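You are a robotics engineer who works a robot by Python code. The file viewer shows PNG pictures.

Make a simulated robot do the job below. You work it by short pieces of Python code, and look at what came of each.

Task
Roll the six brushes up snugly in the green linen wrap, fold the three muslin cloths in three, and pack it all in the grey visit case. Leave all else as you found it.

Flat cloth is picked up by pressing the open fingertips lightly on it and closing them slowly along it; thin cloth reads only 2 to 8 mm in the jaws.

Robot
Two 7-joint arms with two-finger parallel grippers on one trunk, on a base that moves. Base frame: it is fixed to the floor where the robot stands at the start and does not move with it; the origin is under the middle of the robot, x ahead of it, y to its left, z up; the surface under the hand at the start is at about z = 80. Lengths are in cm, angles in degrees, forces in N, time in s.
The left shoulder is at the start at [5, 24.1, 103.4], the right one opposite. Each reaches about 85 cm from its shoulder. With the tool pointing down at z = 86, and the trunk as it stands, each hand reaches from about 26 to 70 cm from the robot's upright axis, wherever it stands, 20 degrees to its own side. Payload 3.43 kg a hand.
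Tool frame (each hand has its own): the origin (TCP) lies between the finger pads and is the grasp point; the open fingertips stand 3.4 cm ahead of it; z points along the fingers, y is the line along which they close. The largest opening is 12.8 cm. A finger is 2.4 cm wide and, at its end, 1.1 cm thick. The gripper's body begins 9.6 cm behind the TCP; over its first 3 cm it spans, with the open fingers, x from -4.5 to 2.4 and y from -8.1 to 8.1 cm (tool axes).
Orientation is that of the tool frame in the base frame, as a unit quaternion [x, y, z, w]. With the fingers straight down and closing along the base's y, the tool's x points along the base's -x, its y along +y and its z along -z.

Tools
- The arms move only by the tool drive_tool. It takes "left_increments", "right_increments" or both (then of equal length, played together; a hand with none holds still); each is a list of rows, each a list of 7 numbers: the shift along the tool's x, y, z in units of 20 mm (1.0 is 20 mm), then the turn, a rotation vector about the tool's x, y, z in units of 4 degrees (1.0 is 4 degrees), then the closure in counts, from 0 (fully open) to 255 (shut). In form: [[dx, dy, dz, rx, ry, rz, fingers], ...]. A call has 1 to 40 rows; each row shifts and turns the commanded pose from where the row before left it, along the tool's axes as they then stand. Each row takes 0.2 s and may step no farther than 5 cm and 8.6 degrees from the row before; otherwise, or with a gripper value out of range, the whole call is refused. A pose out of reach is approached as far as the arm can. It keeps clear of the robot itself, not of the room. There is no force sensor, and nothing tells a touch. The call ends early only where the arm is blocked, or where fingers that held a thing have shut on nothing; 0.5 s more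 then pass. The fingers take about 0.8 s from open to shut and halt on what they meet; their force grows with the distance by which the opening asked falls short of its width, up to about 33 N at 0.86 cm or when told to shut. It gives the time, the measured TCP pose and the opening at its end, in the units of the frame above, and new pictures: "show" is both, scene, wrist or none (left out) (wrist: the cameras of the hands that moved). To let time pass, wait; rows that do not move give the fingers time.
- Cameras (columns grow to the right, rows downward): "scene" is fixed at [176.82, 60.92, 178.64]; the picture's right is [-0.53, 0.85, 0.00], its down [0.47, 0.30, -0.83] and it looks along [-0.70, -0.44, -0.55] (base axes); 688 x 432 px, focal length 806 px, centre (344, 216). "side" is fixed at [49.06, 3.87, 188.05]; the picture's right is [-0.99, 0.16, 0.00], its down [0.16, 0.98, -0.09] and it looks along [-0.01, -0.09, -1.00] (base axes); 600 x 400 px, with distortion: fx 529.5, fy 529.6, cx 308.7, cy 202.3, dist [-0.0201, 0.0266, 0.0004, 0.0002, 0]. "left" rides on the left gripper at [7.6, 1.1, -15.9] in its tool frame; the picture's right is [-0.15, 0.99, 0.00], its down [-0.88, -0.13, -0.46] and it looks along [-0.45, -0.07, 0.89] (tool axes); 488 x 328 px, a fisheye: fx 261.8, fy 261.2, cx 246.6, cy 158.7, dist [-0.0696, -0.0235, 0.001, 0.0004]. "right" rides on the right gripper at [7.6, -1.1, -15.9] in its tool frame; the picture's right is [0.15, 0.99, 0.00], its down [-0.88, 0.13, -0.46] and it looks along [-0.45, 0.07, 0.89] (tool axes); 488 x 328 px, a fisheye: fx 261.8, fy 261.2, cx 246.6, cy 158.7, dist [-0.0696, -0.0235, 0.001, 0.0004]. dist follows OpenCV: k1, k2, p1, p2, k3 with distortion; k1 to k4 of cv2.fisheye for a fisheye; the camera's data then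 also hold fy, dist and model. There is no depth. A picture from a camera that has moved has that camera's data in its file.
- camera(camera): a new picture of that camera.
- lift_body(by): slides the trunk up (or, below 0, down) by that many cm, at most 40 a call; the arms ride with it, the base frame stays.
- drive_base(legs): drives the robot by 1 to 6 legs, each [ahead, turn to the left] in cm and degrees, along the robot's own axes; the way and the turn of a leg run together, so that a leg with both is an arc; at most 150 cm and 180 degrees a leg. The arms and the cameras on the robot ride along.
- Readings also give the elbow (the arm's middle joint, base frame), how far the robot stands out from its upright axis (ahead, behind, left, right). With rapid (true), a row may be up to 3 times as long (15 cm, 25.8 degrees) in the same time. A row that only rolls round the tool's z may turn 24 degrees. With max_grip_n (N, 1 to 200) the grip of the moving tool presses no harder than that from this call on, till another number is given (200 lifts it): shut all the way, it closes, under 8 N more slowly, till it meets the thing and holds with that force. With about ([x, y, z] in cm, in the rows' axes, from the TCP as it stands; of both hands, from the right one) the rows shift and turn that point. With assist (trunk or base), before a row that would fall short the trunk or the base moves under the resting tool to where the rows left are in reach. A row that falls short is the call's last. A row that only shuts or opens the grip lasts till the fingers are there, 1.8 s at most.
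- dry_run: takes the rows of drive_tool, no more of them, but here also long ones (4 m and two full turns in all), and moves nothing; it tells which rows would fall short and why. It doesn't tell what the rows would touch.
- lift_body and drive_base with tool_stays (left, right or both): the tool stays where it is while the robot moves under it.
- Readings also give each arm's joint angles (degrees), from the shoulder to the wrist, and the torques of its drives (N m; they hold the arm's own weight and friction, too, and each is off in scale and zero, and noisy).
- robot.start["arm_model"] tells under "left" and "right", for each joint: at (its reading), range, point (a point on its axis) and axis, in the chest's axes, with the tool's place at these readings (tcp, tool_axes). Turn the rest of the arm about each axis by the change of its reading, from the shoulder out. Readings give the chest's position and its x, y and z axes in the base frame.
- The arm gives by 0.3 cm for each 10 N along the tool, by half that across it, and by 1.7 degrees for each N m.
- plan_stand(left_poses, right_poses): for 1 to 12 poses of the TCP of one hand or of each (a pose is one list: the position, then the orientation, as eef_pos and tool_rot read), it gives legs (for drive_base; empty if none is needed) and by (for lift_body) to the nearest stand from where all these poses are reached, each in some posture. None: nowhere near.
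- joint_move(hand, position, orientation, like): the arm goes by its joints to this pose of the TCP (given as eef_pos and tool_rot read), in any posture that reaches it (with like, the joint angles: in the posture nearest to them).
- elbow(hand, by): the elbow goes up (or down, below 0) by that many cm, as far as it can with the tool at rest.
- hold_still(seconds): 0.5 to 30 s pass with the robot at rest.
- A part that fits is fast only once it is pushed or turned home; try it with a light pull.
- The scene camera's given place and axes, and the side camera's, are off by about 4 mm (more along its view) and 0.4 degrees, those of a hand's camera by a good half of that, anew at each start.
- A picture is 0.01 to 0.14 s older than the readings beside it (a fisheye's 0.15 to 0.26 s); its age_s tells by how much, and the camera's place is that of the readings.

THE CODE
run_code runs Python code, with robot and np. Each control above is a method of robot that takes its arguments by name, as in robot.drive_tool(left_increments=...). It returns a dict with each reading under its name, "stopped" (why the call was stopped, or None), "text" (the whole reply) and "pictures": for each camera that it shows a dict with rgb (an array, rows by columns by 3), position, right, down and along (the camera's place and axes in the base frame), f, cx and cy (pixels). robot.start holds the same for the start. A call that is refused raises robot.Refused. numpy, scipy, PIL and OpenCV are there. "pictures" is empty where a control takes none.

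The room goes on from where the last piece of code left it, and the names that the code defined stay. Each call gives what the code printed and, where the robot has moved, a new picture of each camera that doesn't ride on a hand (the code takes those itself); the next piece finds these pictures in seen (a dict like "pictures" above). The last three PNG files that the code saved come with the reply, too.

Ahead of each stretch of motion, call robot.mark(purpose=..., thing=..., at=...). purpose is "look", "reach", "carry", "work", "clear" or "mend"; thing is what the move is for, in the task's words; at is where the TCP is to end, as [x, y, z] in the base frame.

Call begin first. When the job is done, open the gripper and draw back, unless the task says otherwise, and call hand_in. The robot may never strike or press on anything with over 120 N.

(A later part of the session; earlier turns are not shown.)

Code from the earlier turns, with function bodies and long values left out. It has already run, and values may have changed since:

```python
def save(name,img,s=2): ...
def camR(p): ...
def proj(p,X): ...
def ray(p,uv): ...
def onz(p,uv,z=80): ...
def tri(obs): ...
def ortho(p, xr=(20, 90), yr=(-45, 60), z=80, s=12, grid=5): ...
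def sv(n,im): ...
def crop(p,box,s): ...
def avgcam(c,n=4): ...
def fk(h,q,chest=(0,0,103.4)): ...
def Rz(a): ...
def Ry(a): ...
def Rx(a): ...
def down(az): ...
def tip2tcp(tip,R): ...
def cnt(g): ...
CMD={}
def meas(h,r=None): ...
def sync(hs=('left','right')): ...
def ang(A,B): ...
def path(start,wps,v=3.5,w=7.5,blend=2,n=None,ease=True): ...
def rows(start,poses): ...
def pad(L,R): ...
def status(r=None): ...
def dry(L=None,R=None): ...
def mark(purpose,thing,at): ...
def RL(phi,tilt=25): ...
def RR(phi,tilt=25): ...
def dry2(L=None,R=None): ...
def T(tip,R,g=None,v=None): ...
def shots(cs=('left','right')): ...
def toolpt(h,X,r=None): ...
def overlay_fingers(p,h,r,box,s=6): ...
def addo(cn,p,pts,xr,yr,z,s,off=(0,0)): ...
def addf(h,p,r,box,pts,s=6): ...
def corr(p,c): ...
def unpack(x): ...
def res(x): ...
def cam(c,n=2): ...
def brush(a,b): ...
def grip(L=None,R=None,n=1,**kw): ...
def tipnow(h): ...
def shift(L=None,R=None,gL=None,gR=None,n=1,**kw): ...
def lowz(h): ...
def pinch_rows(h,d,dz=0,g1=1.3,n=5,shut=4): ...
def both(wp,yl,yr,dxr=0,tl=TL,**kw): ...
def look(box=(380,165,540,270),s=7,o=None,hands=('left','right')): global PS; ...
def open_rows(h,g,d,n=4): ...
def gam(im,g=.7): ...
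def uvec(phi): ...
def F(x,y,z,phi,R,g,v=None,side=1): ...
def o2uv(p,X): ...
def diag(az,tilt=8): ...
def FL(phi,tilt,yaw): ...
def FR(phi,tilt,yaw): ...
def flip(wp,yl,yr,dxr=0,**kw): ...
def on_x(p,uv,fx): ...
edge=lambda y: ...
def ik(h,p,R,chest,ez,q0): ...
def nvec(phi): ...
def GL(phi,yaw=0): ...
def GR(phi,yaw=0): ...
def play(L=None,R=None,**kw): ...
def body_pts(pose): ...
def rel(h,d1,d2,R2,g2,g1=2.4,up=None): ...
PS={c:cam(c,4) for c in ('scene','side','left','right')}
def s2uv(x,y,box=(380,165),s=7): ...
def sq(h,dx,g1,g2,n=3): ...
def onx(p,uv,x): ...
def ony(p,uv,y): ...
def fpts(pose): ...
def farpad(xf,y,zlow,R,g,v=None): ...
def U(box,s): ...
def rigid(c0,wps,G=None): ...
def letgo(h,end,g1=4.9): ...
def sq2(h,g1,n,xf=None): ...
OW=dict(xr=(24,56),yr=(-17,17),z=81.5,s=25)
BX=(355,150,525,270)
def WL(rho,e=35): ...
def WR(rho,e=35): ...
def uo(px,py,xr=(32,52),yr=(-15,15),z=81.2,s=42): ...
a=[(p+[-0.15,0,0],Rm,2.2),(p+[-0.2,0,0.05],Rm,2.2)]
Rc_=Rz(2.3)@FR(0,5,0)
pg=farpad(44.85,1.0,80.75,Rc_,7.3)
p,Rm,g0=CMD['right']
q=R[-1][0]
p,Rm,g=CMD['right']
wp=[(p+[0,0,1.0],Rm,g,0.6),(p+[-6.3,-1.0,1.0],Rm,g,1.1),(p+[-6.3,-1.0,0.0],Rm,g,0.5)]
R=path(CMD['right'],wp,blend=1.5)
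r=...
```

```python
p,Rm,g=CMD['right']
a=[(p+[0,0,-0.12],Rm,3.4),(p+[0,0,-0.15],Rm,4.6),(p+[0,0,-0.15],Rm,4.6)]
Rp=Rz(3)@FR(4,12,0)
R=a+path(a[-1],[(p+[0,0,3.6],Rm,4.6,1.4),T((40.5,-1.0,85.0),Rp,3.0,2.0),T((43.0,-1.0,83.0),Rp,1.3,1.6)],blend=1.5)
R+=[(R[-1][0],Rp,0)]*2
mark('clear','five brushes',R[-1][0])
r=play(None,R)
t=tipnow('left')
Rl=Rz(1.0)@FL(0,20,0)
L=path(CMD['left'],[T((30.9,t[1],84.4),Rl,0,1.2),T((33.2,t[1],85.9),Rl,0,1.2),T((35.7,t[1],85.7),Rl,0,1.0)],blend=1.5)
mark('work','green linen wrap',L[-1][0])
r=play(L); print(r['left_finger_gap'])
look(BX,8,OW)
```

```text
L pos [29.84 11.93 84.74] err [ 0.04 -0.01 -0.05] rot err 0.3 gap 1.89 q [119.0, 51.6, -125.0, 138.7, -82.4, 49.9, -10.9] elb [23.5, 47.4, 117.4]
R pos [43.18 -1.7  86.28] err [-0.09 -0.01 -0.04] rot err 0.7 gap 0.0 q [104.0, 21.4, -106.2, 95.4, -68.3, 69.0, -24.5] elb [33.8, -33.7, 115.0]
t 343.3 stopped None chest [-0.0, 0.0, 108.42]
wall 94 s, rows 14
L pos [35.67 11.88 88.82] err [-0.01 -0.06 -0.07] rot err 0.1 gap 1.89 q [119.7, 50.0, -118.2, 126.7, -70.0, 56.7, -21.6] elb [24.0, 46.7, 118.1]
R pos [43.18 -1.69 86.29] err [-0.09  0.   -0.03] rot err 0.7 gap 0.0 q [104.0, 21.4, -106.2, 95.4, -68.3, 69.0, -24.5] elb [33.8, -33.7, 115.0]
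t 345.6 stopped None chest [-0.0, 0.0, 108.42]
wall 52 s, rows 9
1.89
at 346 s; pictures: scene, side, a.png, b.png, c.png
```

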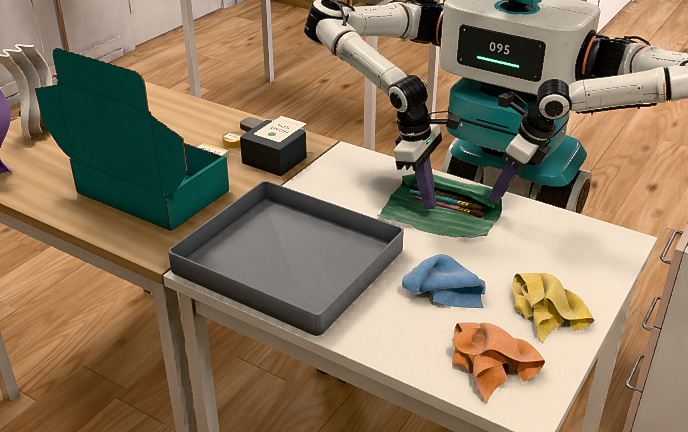

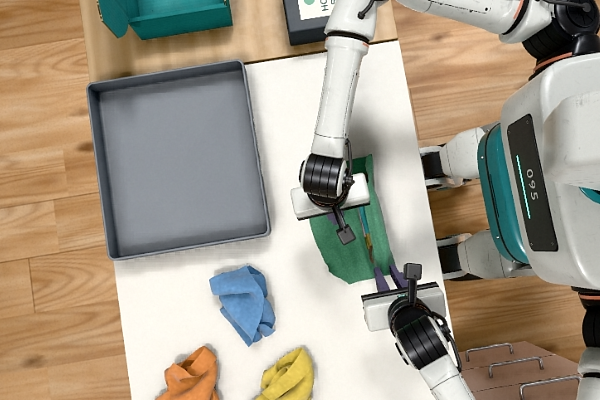

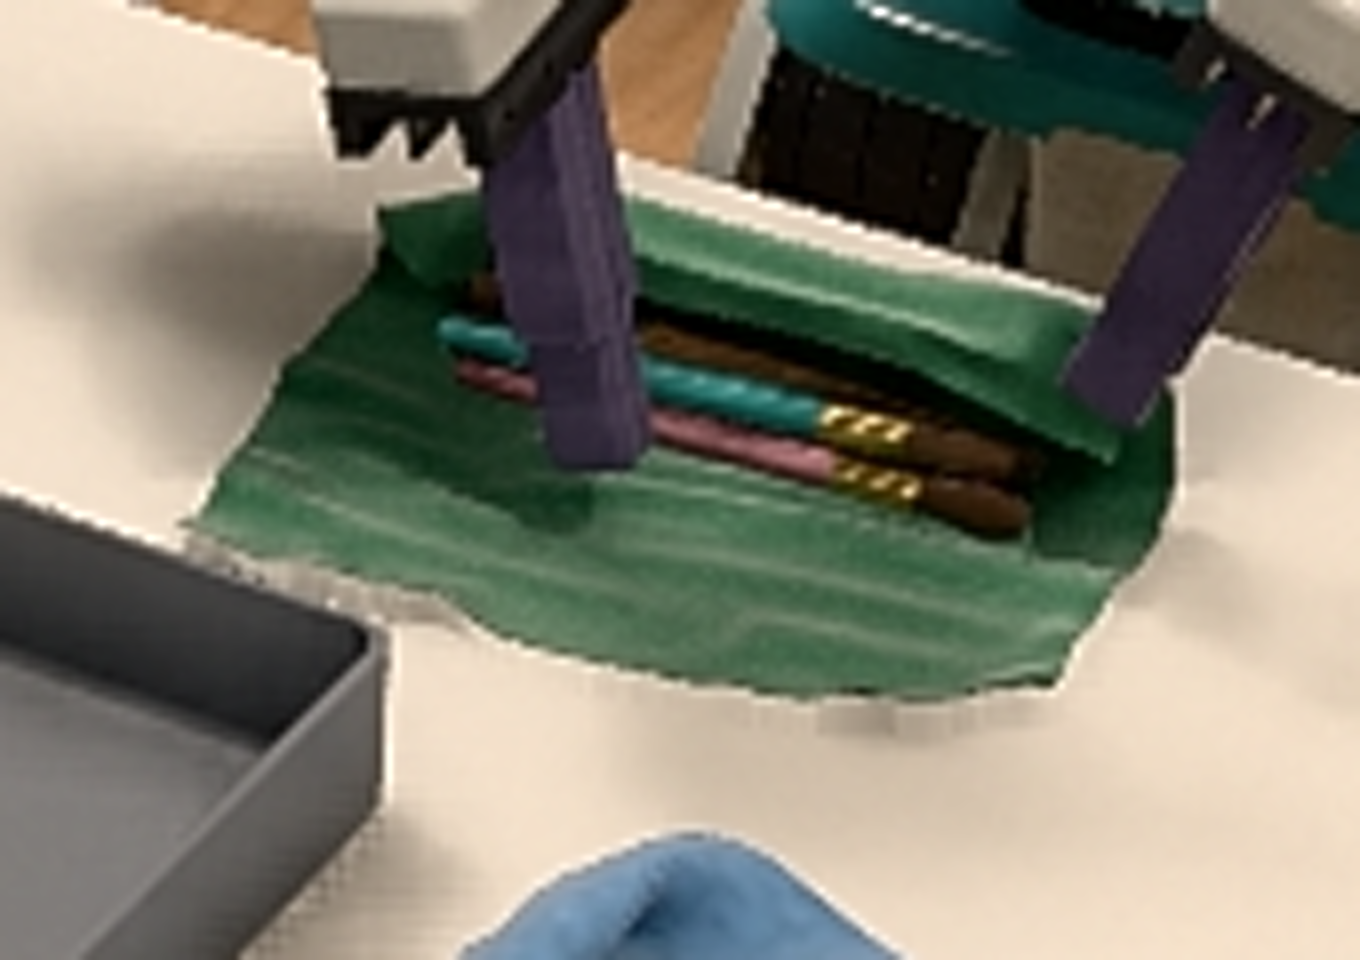

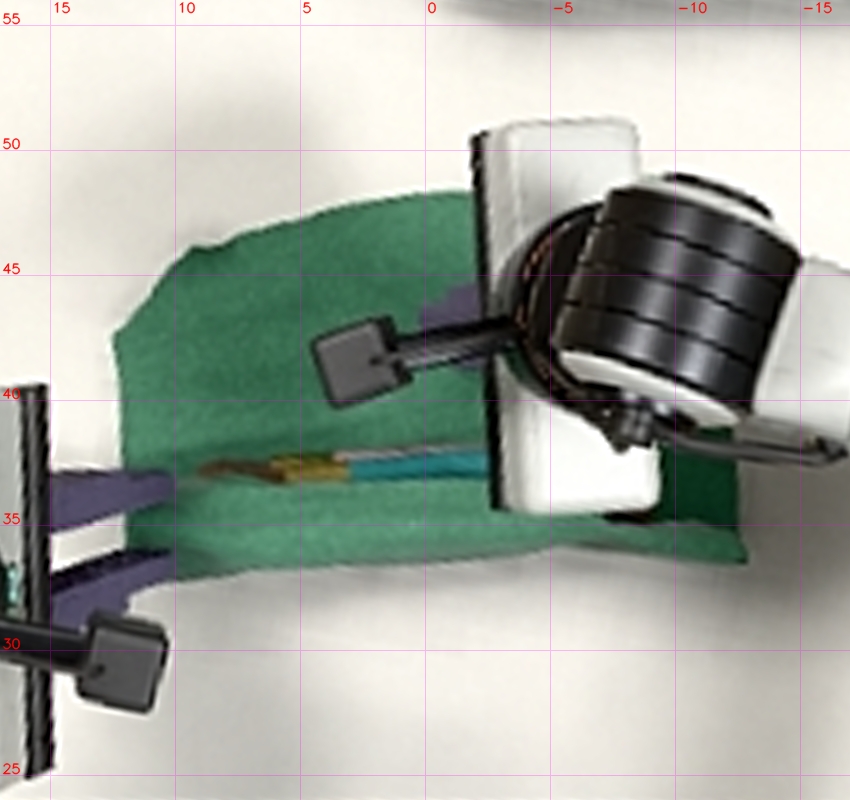

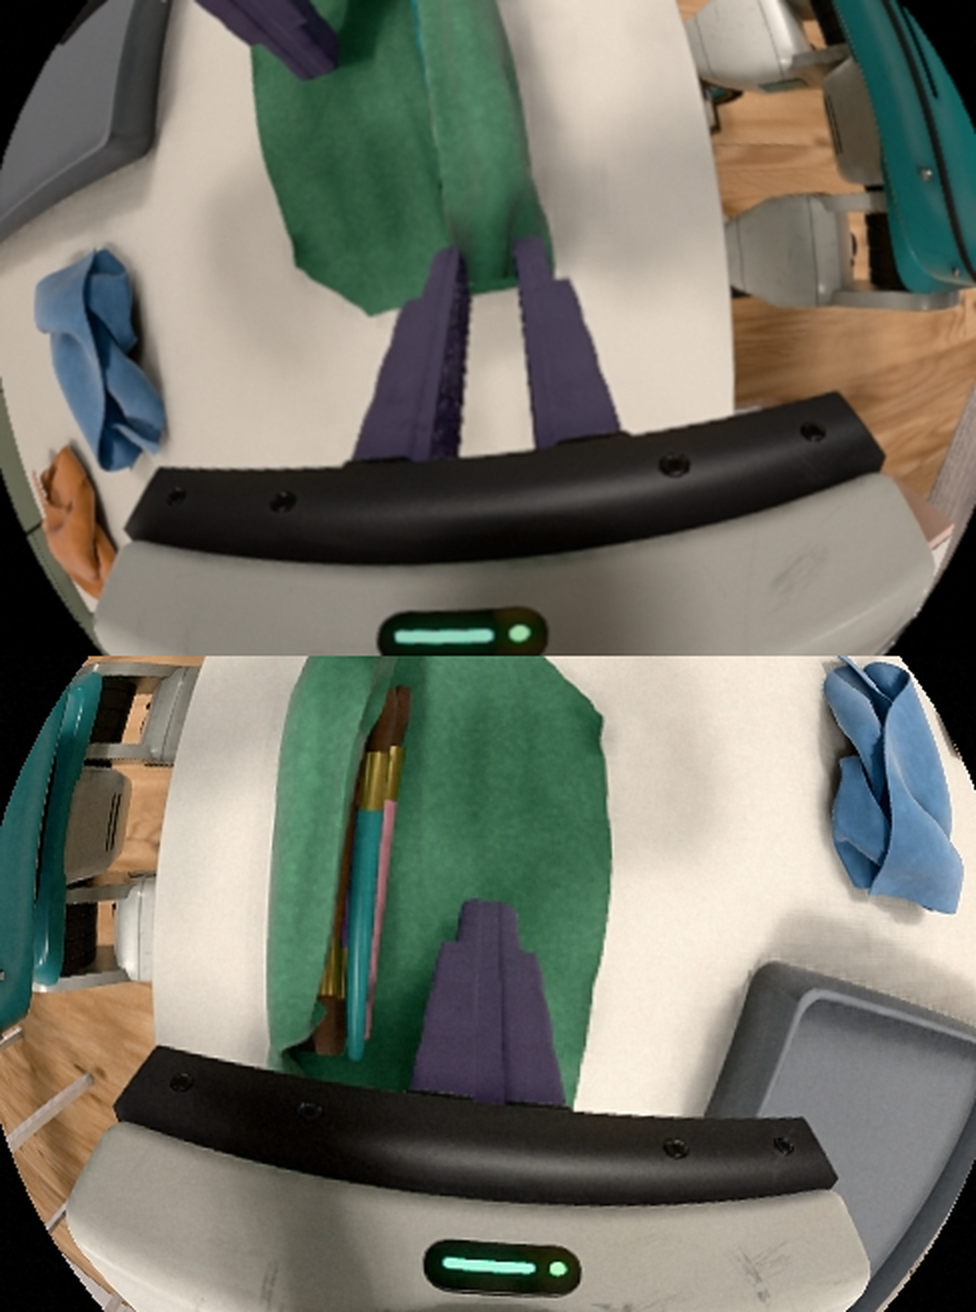

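```python
t=tipnow('left'); Rl=Rz(1.8)@FL(0,20,0)
L=path(CMD['left'],[T((35.7,t[1],84.5),Rl,0,0.8),T((34.2,t[1],84.2),Rl,0,0.7),T((34.15,t[1],82.55),Rl,0,0.6)],blend=1.2)
Rp=Rz(3)@FR(4,12,0)
pr=tip2tcp((39.75,-0.5,81),Rp); pr=pr+[0,0,80.65-fpts((pr,Rp,0))[:,2].min()]
R=path(CMD['right'],[(pr+[0.8,0,0.4],Rp,0,1.0),(pr,Rp,0,0.5)],blend=1.2,n=len(L))
mark('work','green linen wrap',L[-1][0])
r=dry(L,R)
if 'every row' in r['text']:
    r=play(L,R); print(r['left_finger_gap'])
    look(BX,8,OW)
```

```text
8 rows; every row is in reach
L pos [34.08 11.89 85.66] err [-0.03 -0.05 -0.08] rot err 0.3 gap 1.89 q [117.8, 50.1, -122.3, 130.6, -77.1, 51.8, -16.5] elb [24.3, 46.8, 117.4]
R pos [39.94 -1.21 84.27] err [-0.08 -0.02 -0.02] rot err 0.7 gap 0.0 q [103.3, 22.0, -107.8, 102.5, -71.9, 65.0, -18.2] elb [33.8, -34.0, 114.6]
t 347.6 stopped None chest [-0.0, 0.0, 108.42]
wall 48 s, rows 8
1.89
at 348 s; pictures: scene, side, a.png, b.png, c.png
```

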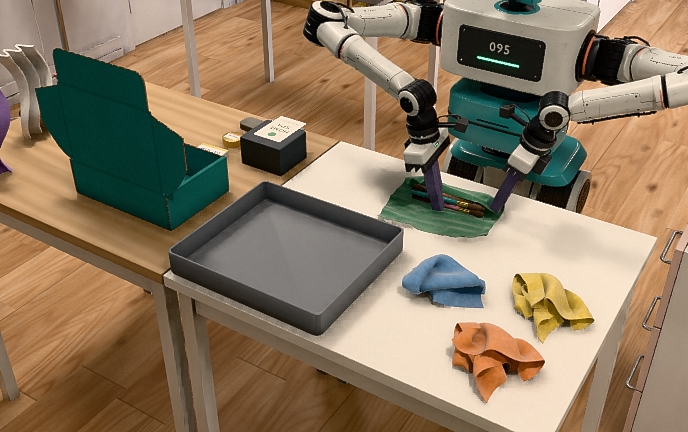

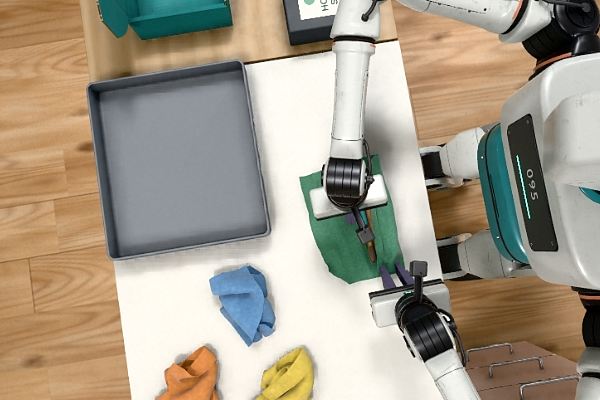

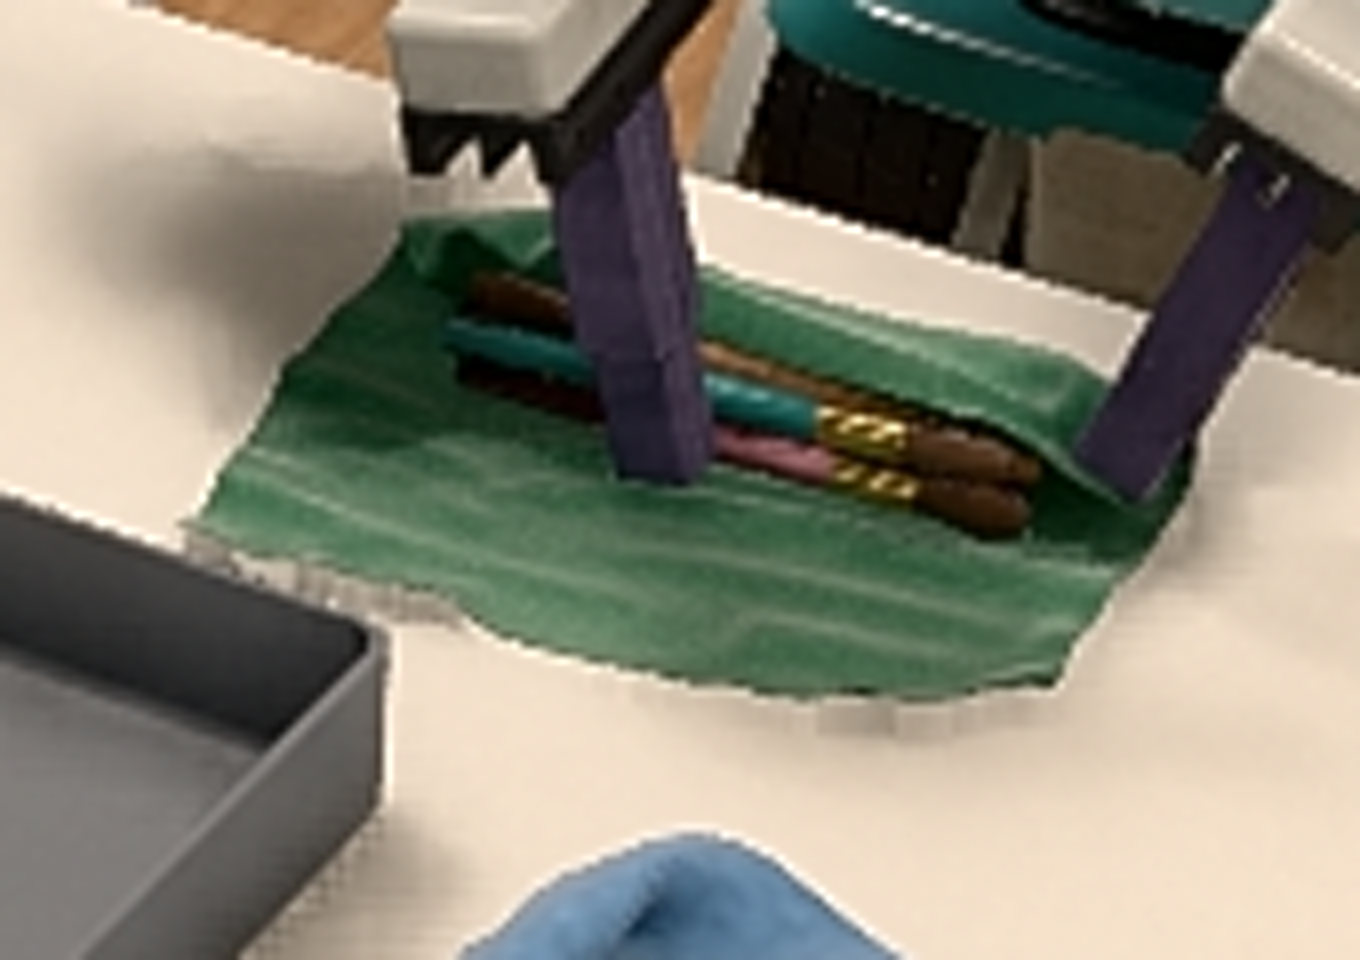

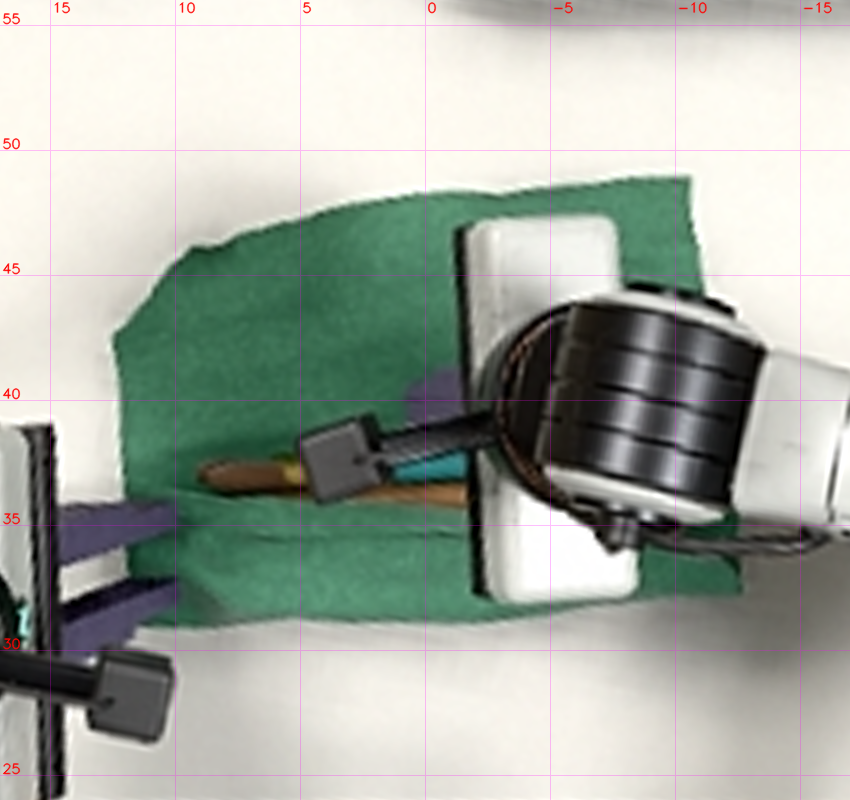

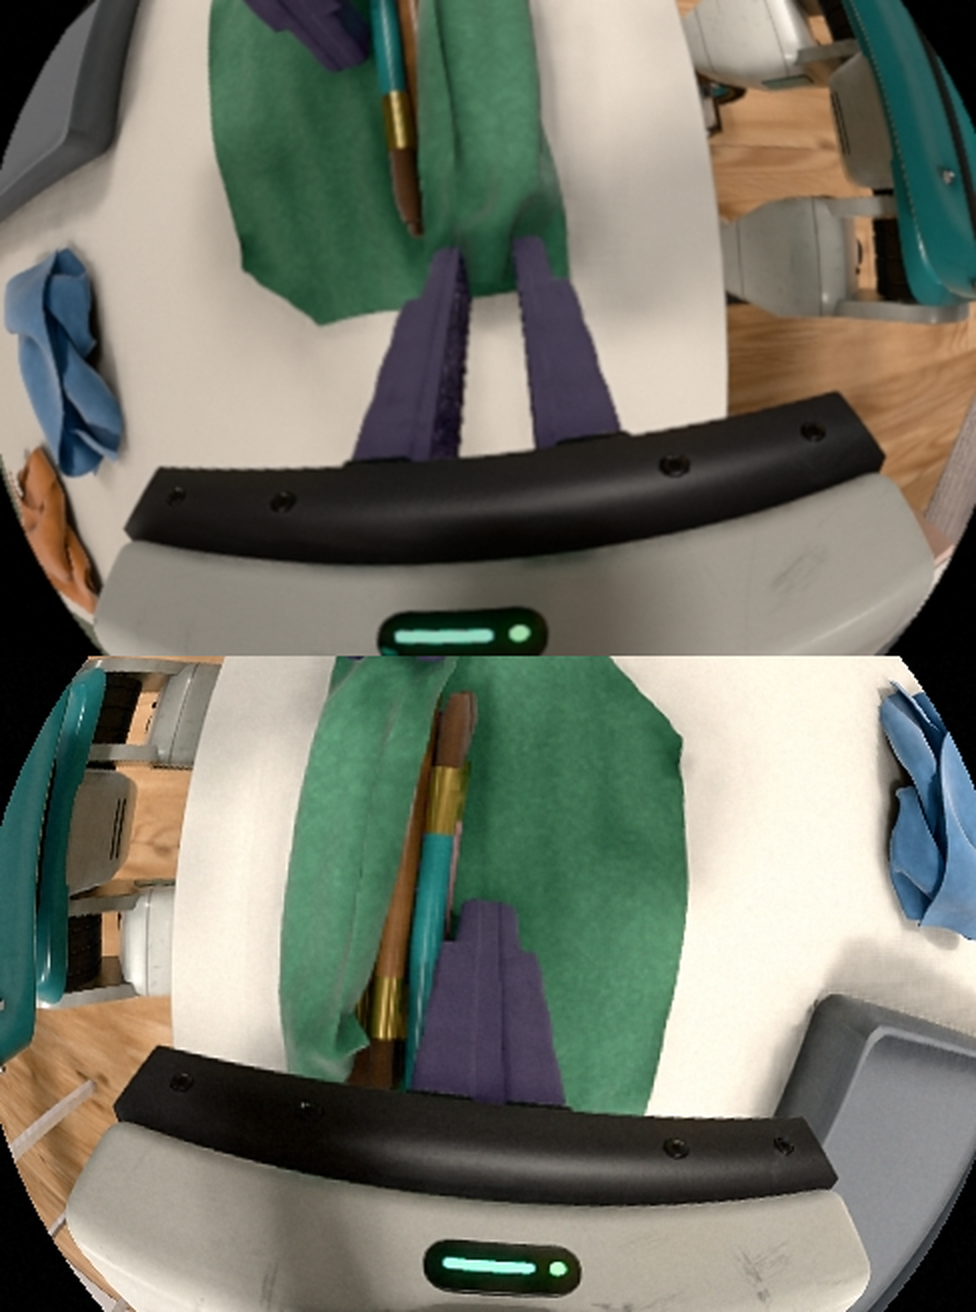

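```python
pl,Rl,_=CMD['left']; pr,Rp,_=CMD['right']
tl=tipnow('left'); tr=tipnow('right')
n=10; L=[];R=[]
for i in range(1,n+1):
    f=i/n; d=3.55*f; e=max(0,d-0.45)
    R.append(T(tr+[-d,0,0],Rz(1.3*f)@Rp,0))
    L.append(T(tl+[-e*1.1,0,0],Rz(1.5*f)@Rl,0))
mark('work','six brushes',R[-1][0])
r=dry(L,R)
if 'every row' in r['text']:
    r=play(L,R); print(r['left_finger_gap'])
    look(BX,8,OW)
```

```text
10 rows; every row is in reach
L pos [30.7  11.87 85.7 ] err [ 0.03 -0.07 -0.04] rot err 0.3 gap 1.89 q [120.8, 51.5, -124.5, 138.1, -81.3, 50.3, -8.1] elb [23.3, 47.4, 117.9]
R pos [36.4  -1.17 84.27] err [-0.08  0.02 -0.02] rot err 0.6 gap 0.0 q [104.5, 23.1, -107.9, 110.2, -73.9, 63.4, -12.6] elb [33.5, -34.5, 115.1]
t 350.1 stopped None chest [-0.0, 0.0, 108.38]
wall 56 s, rows 10
1.89
at 350 s; pictures: scene, side, a.png, b.png, c.png
```

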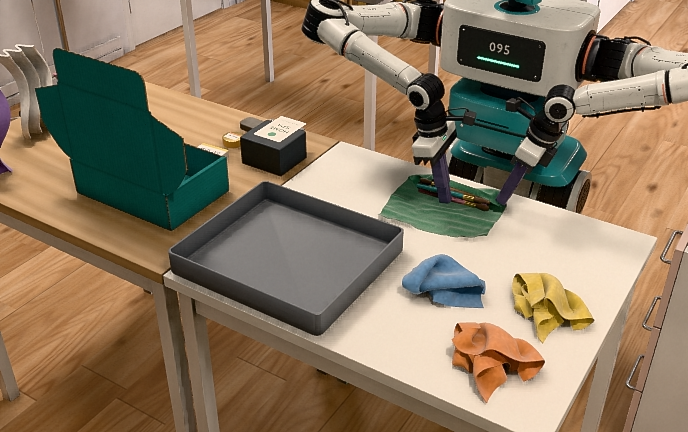

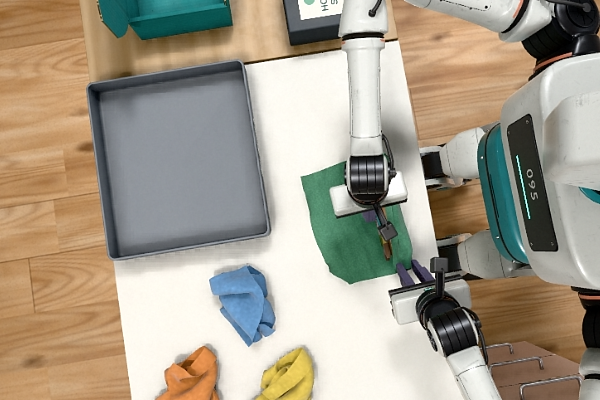

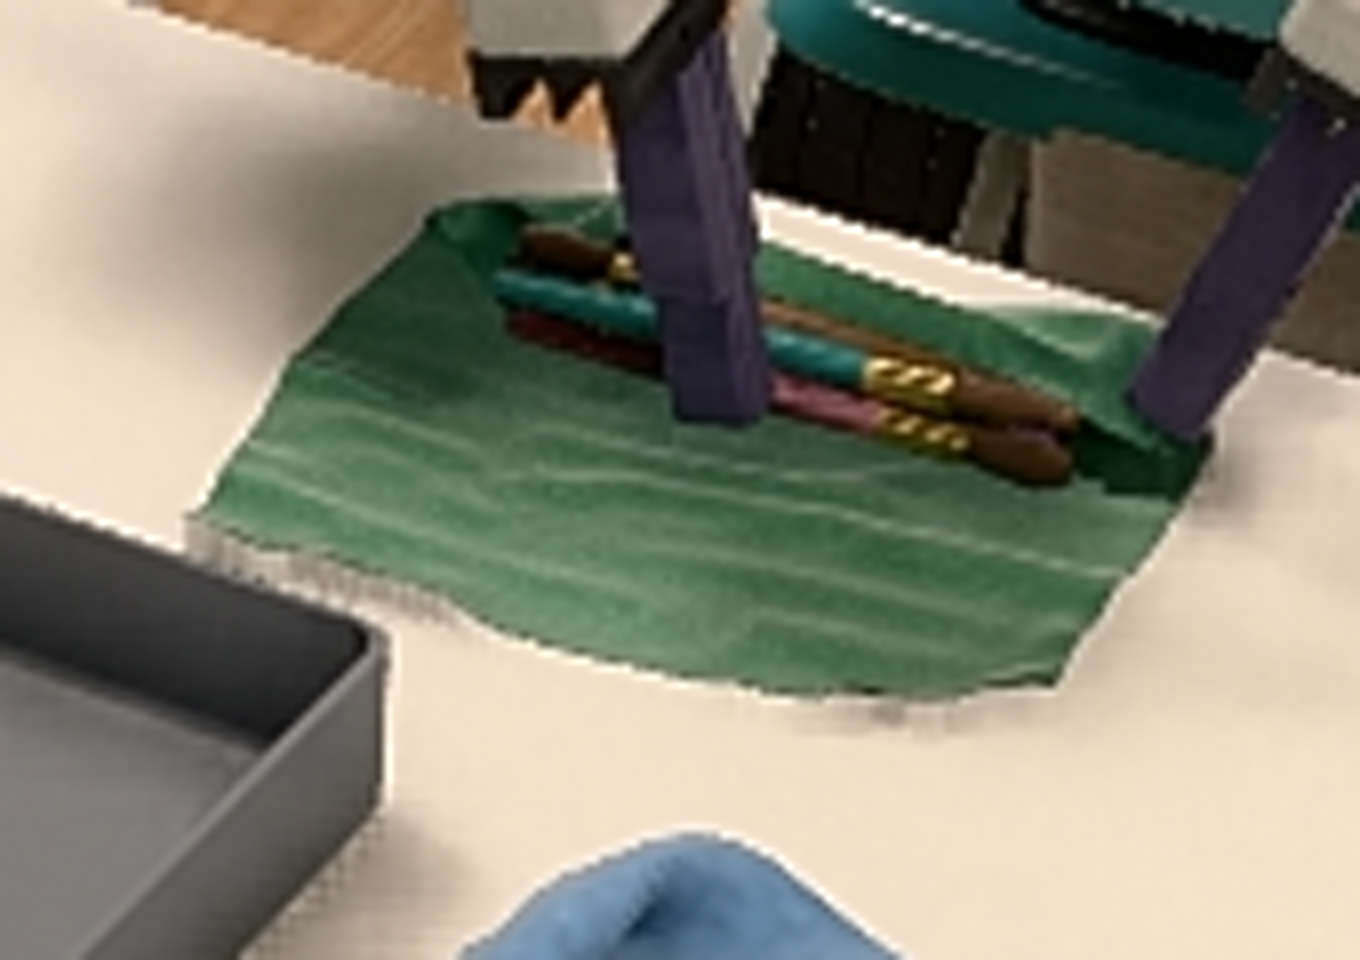

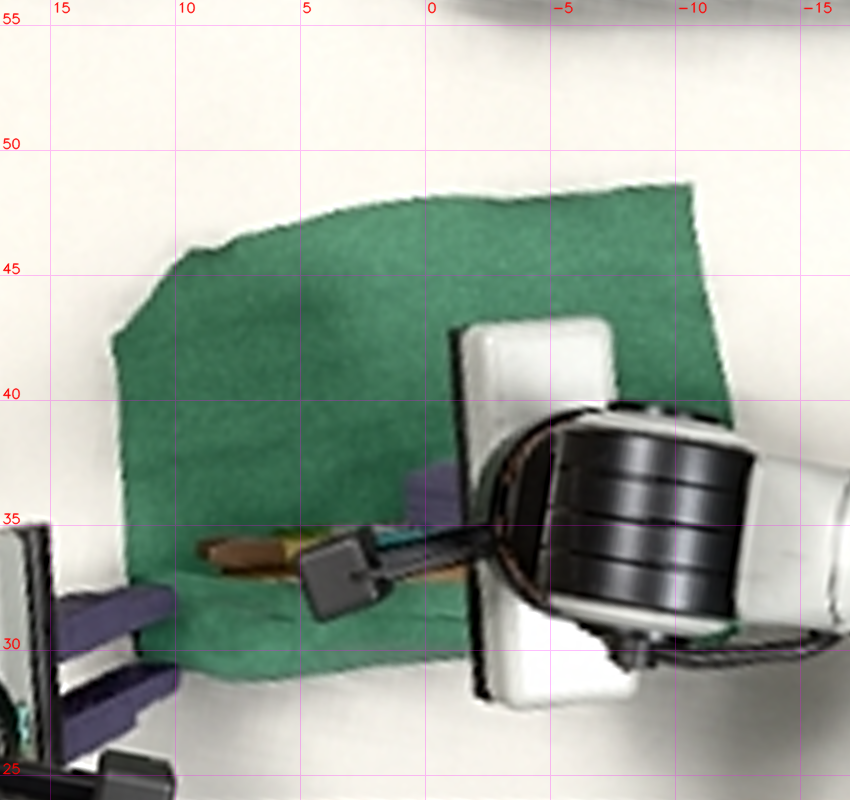

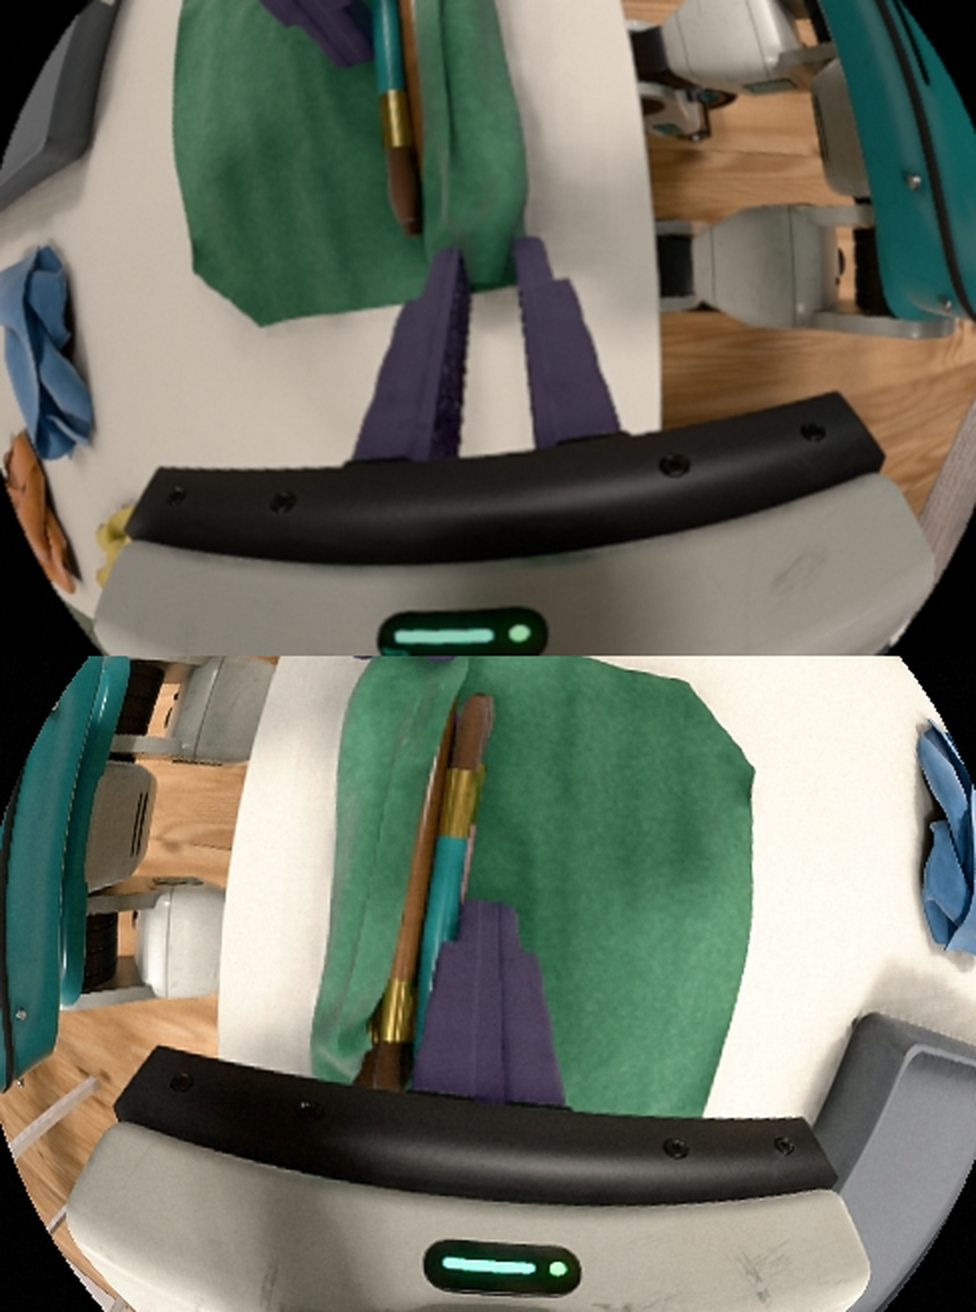

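```python
pl,Rl,_=CMD['left']; pr,Rp,_=CMD['right']
L=[];R=[]
for d,e in((0.25,0),(0.5,0),(0.75,0),(1.0,0.2),(1.25,0.45),(1.35,0.55)):
    R.append((pr+[-d,0,0],Rp,0)); L.append((pl+[-e,0,-0.12*min(1,d)],Rl,0))
mark('work','six brushes',R[-1][0])
r=play(L,R); print(r['left_finger_gap'])
look(BX,8,OW)
sv('b.png',np.hstack([gam(crop(PS['left'],(170,0,300,150),5),.8),gam(crop(PS['right'],(140,0,270,150),5),.8)]))
```

```text
L pos [30.08 11.92 85.53] err [-0.04 -0.02 -0.09] rot err 0.4 gap 1.89 q [120.6, 51.9, -124.7, 139.1, -81.9, 50.2, -7.8] elb [23.2, 47.5, 117.8]
R pos [35.07 -1.25 84.27] err [-0.06 -0.06 -0.02] rot err 0.6 gap 0.0 q [105.7, 23.2, -108.8, 113.0, -74.4, 62.0, -10.2] elb [33.3, -34.6, 115.7]
t 351.6 stopped None chest [-0.0, 0.0, 108.42]
wall 34 s, rows 6
1.89
at 352 s; pictures: scene, side, a.png, c.png, b.png
```

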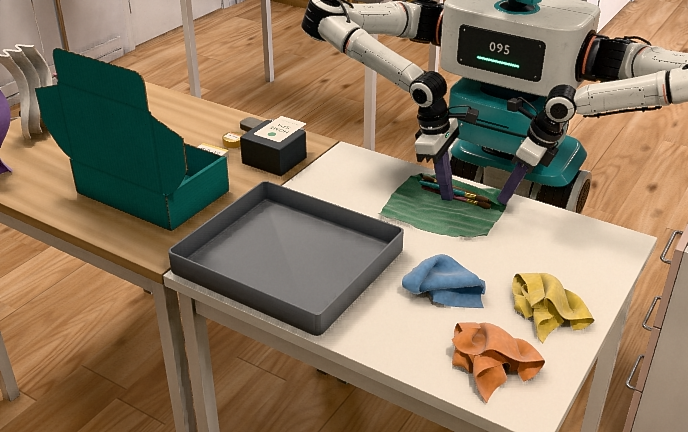

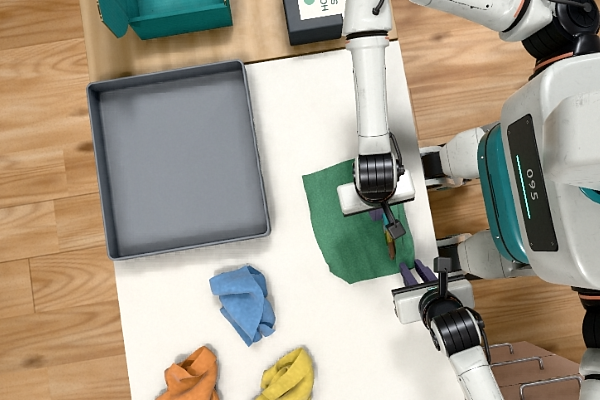

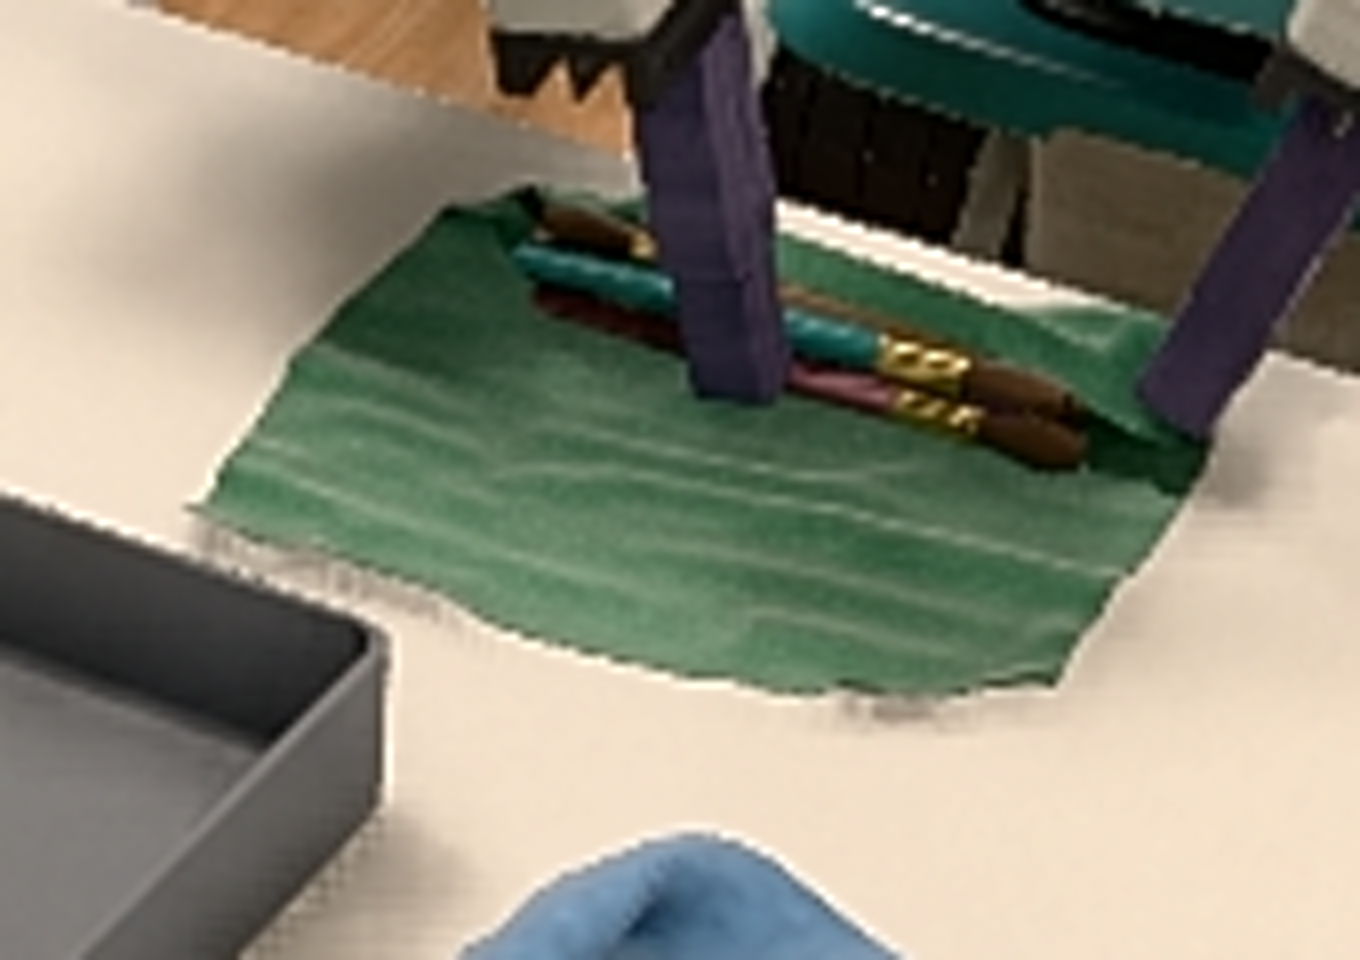

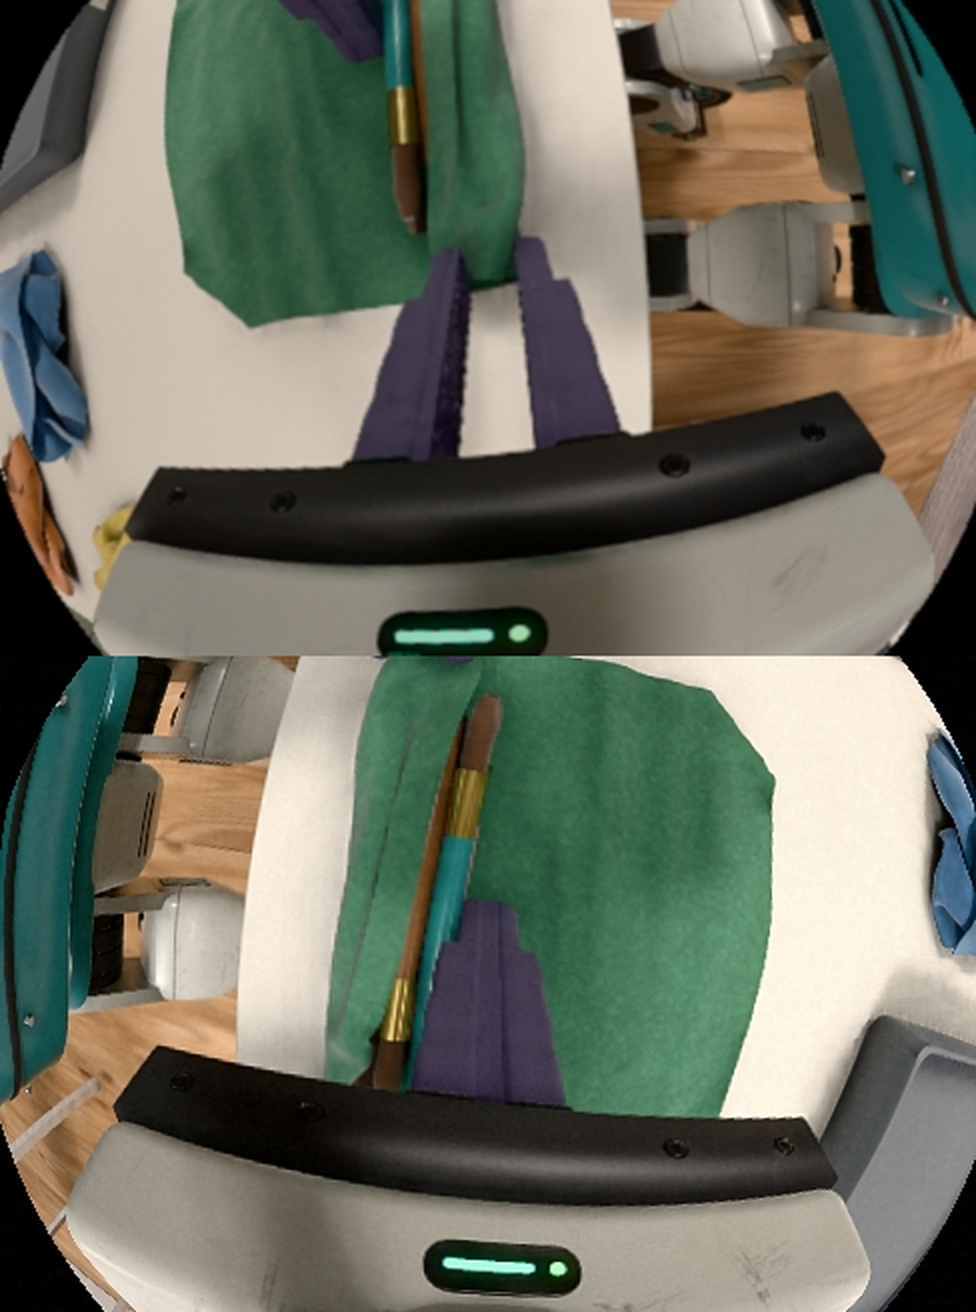

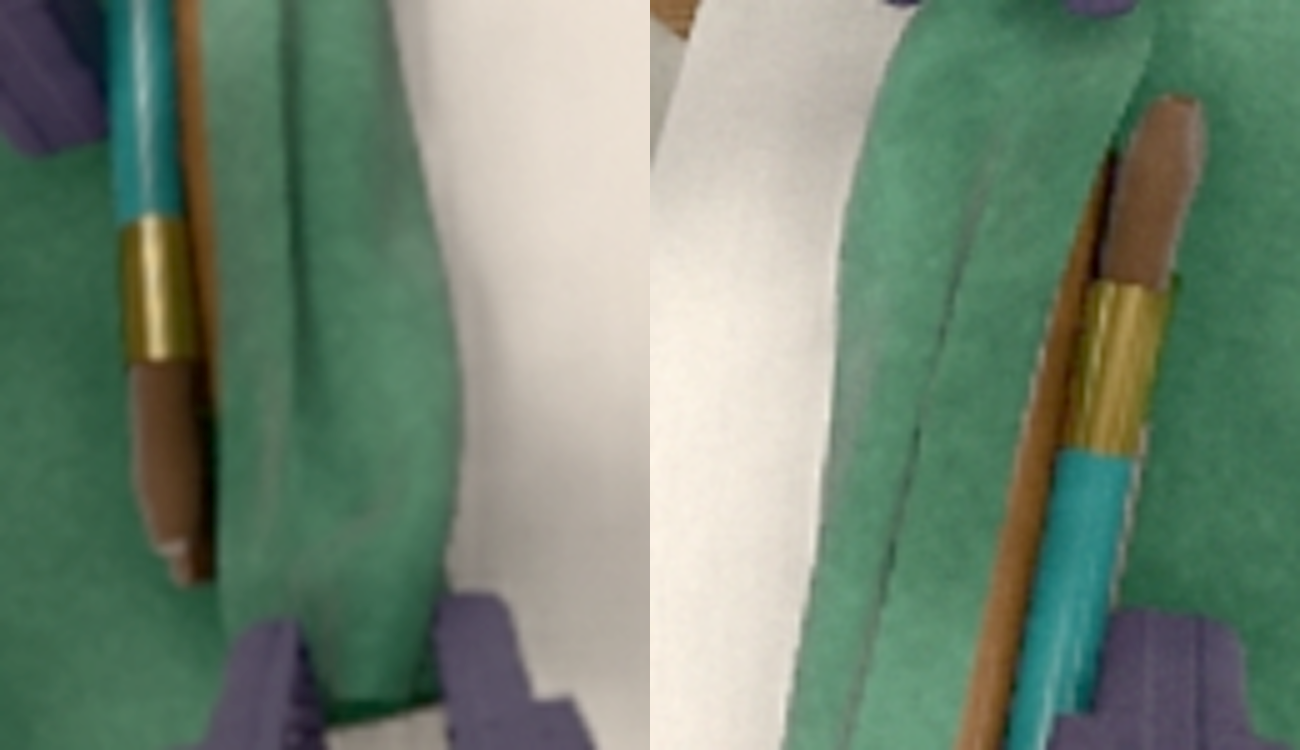

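```python
def ppose(c,az,g,zlow,tilt=8):
    R=diag(az,tilt); p=tip2tcp((c[0],c[1],80),R); return (p+[0,0,zlow-fpts((p,R,g))[:,2].min()],R,g)
pl,Rl,_=CMD['left']; pr,Rp,_=CMD['right']
a=[(pl+[-0.15,0,0],Rl,2.3),(pl+[-0.3,0,0],Rl,2.9),(pl+[-0.3,0,0],Rl,2.9)]
hl=ppose((44.3,8.2),-40,3.2,82.0,9); hr=ppose((46.4,-8.8),51,3.5,82.0,9)
L=a+path(a[-1],[(pl+[-0.3,2.4,1.2],Rl,2.9,0.9),(pl+[1.5,4.0,4.5],Rl,3.0,2.0),(hl[0]+[-2,1.5,3],hl[1],3.2),hl[:3]+(1.5,)],blend=1.5,w=6)
b=[(pr,Rp,0)]*5
R=b+path(b[-1],[(pr+[1.2,0,0.3],Rp,0,0.8),(pr+[4,-2.5,3.5],Rp,1.5,2.0),(hr[0]+[-1,0,2],hr[1],3.5),hr[:3]+(1.5,)],blend=1.5,w=6)
R=[(x[0],x[1],0 if x[2]<1.25 else x[2]) for x in R]
r=dry(L,R)
if 'every row' in r['text']:
    mark('reach','green linen wrap',hl[0])
    r=play(L,R)
    look(BX,8,OW)
```

```text
21 rows; every row is in reach
L pos [43.93  8.54 85.39] err [ 0.04 -0.   -0.16] rot err 0.3 gap 3.17 q [120.0, 25.0, -125.0, 109.4, -74.5, 55.4, 33.5] elb [30.5, 35.8, 121.8]
R pos [45.98 -9.18 85.36] err [-0.09  0.03 -0.19] rot err 0.6 gap 3.51 q [110.7, 29.8, -115.3, 104.0, -77.7, 63.7, 17.6] elb [31.3, -38.0, 117.4]
t 356.1 stopped None chest [0.01, 0.0, 108.38]
wall 28 s, rows 21
at 356 s; pictures: scene, side, a.png, b.png, c.png
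```

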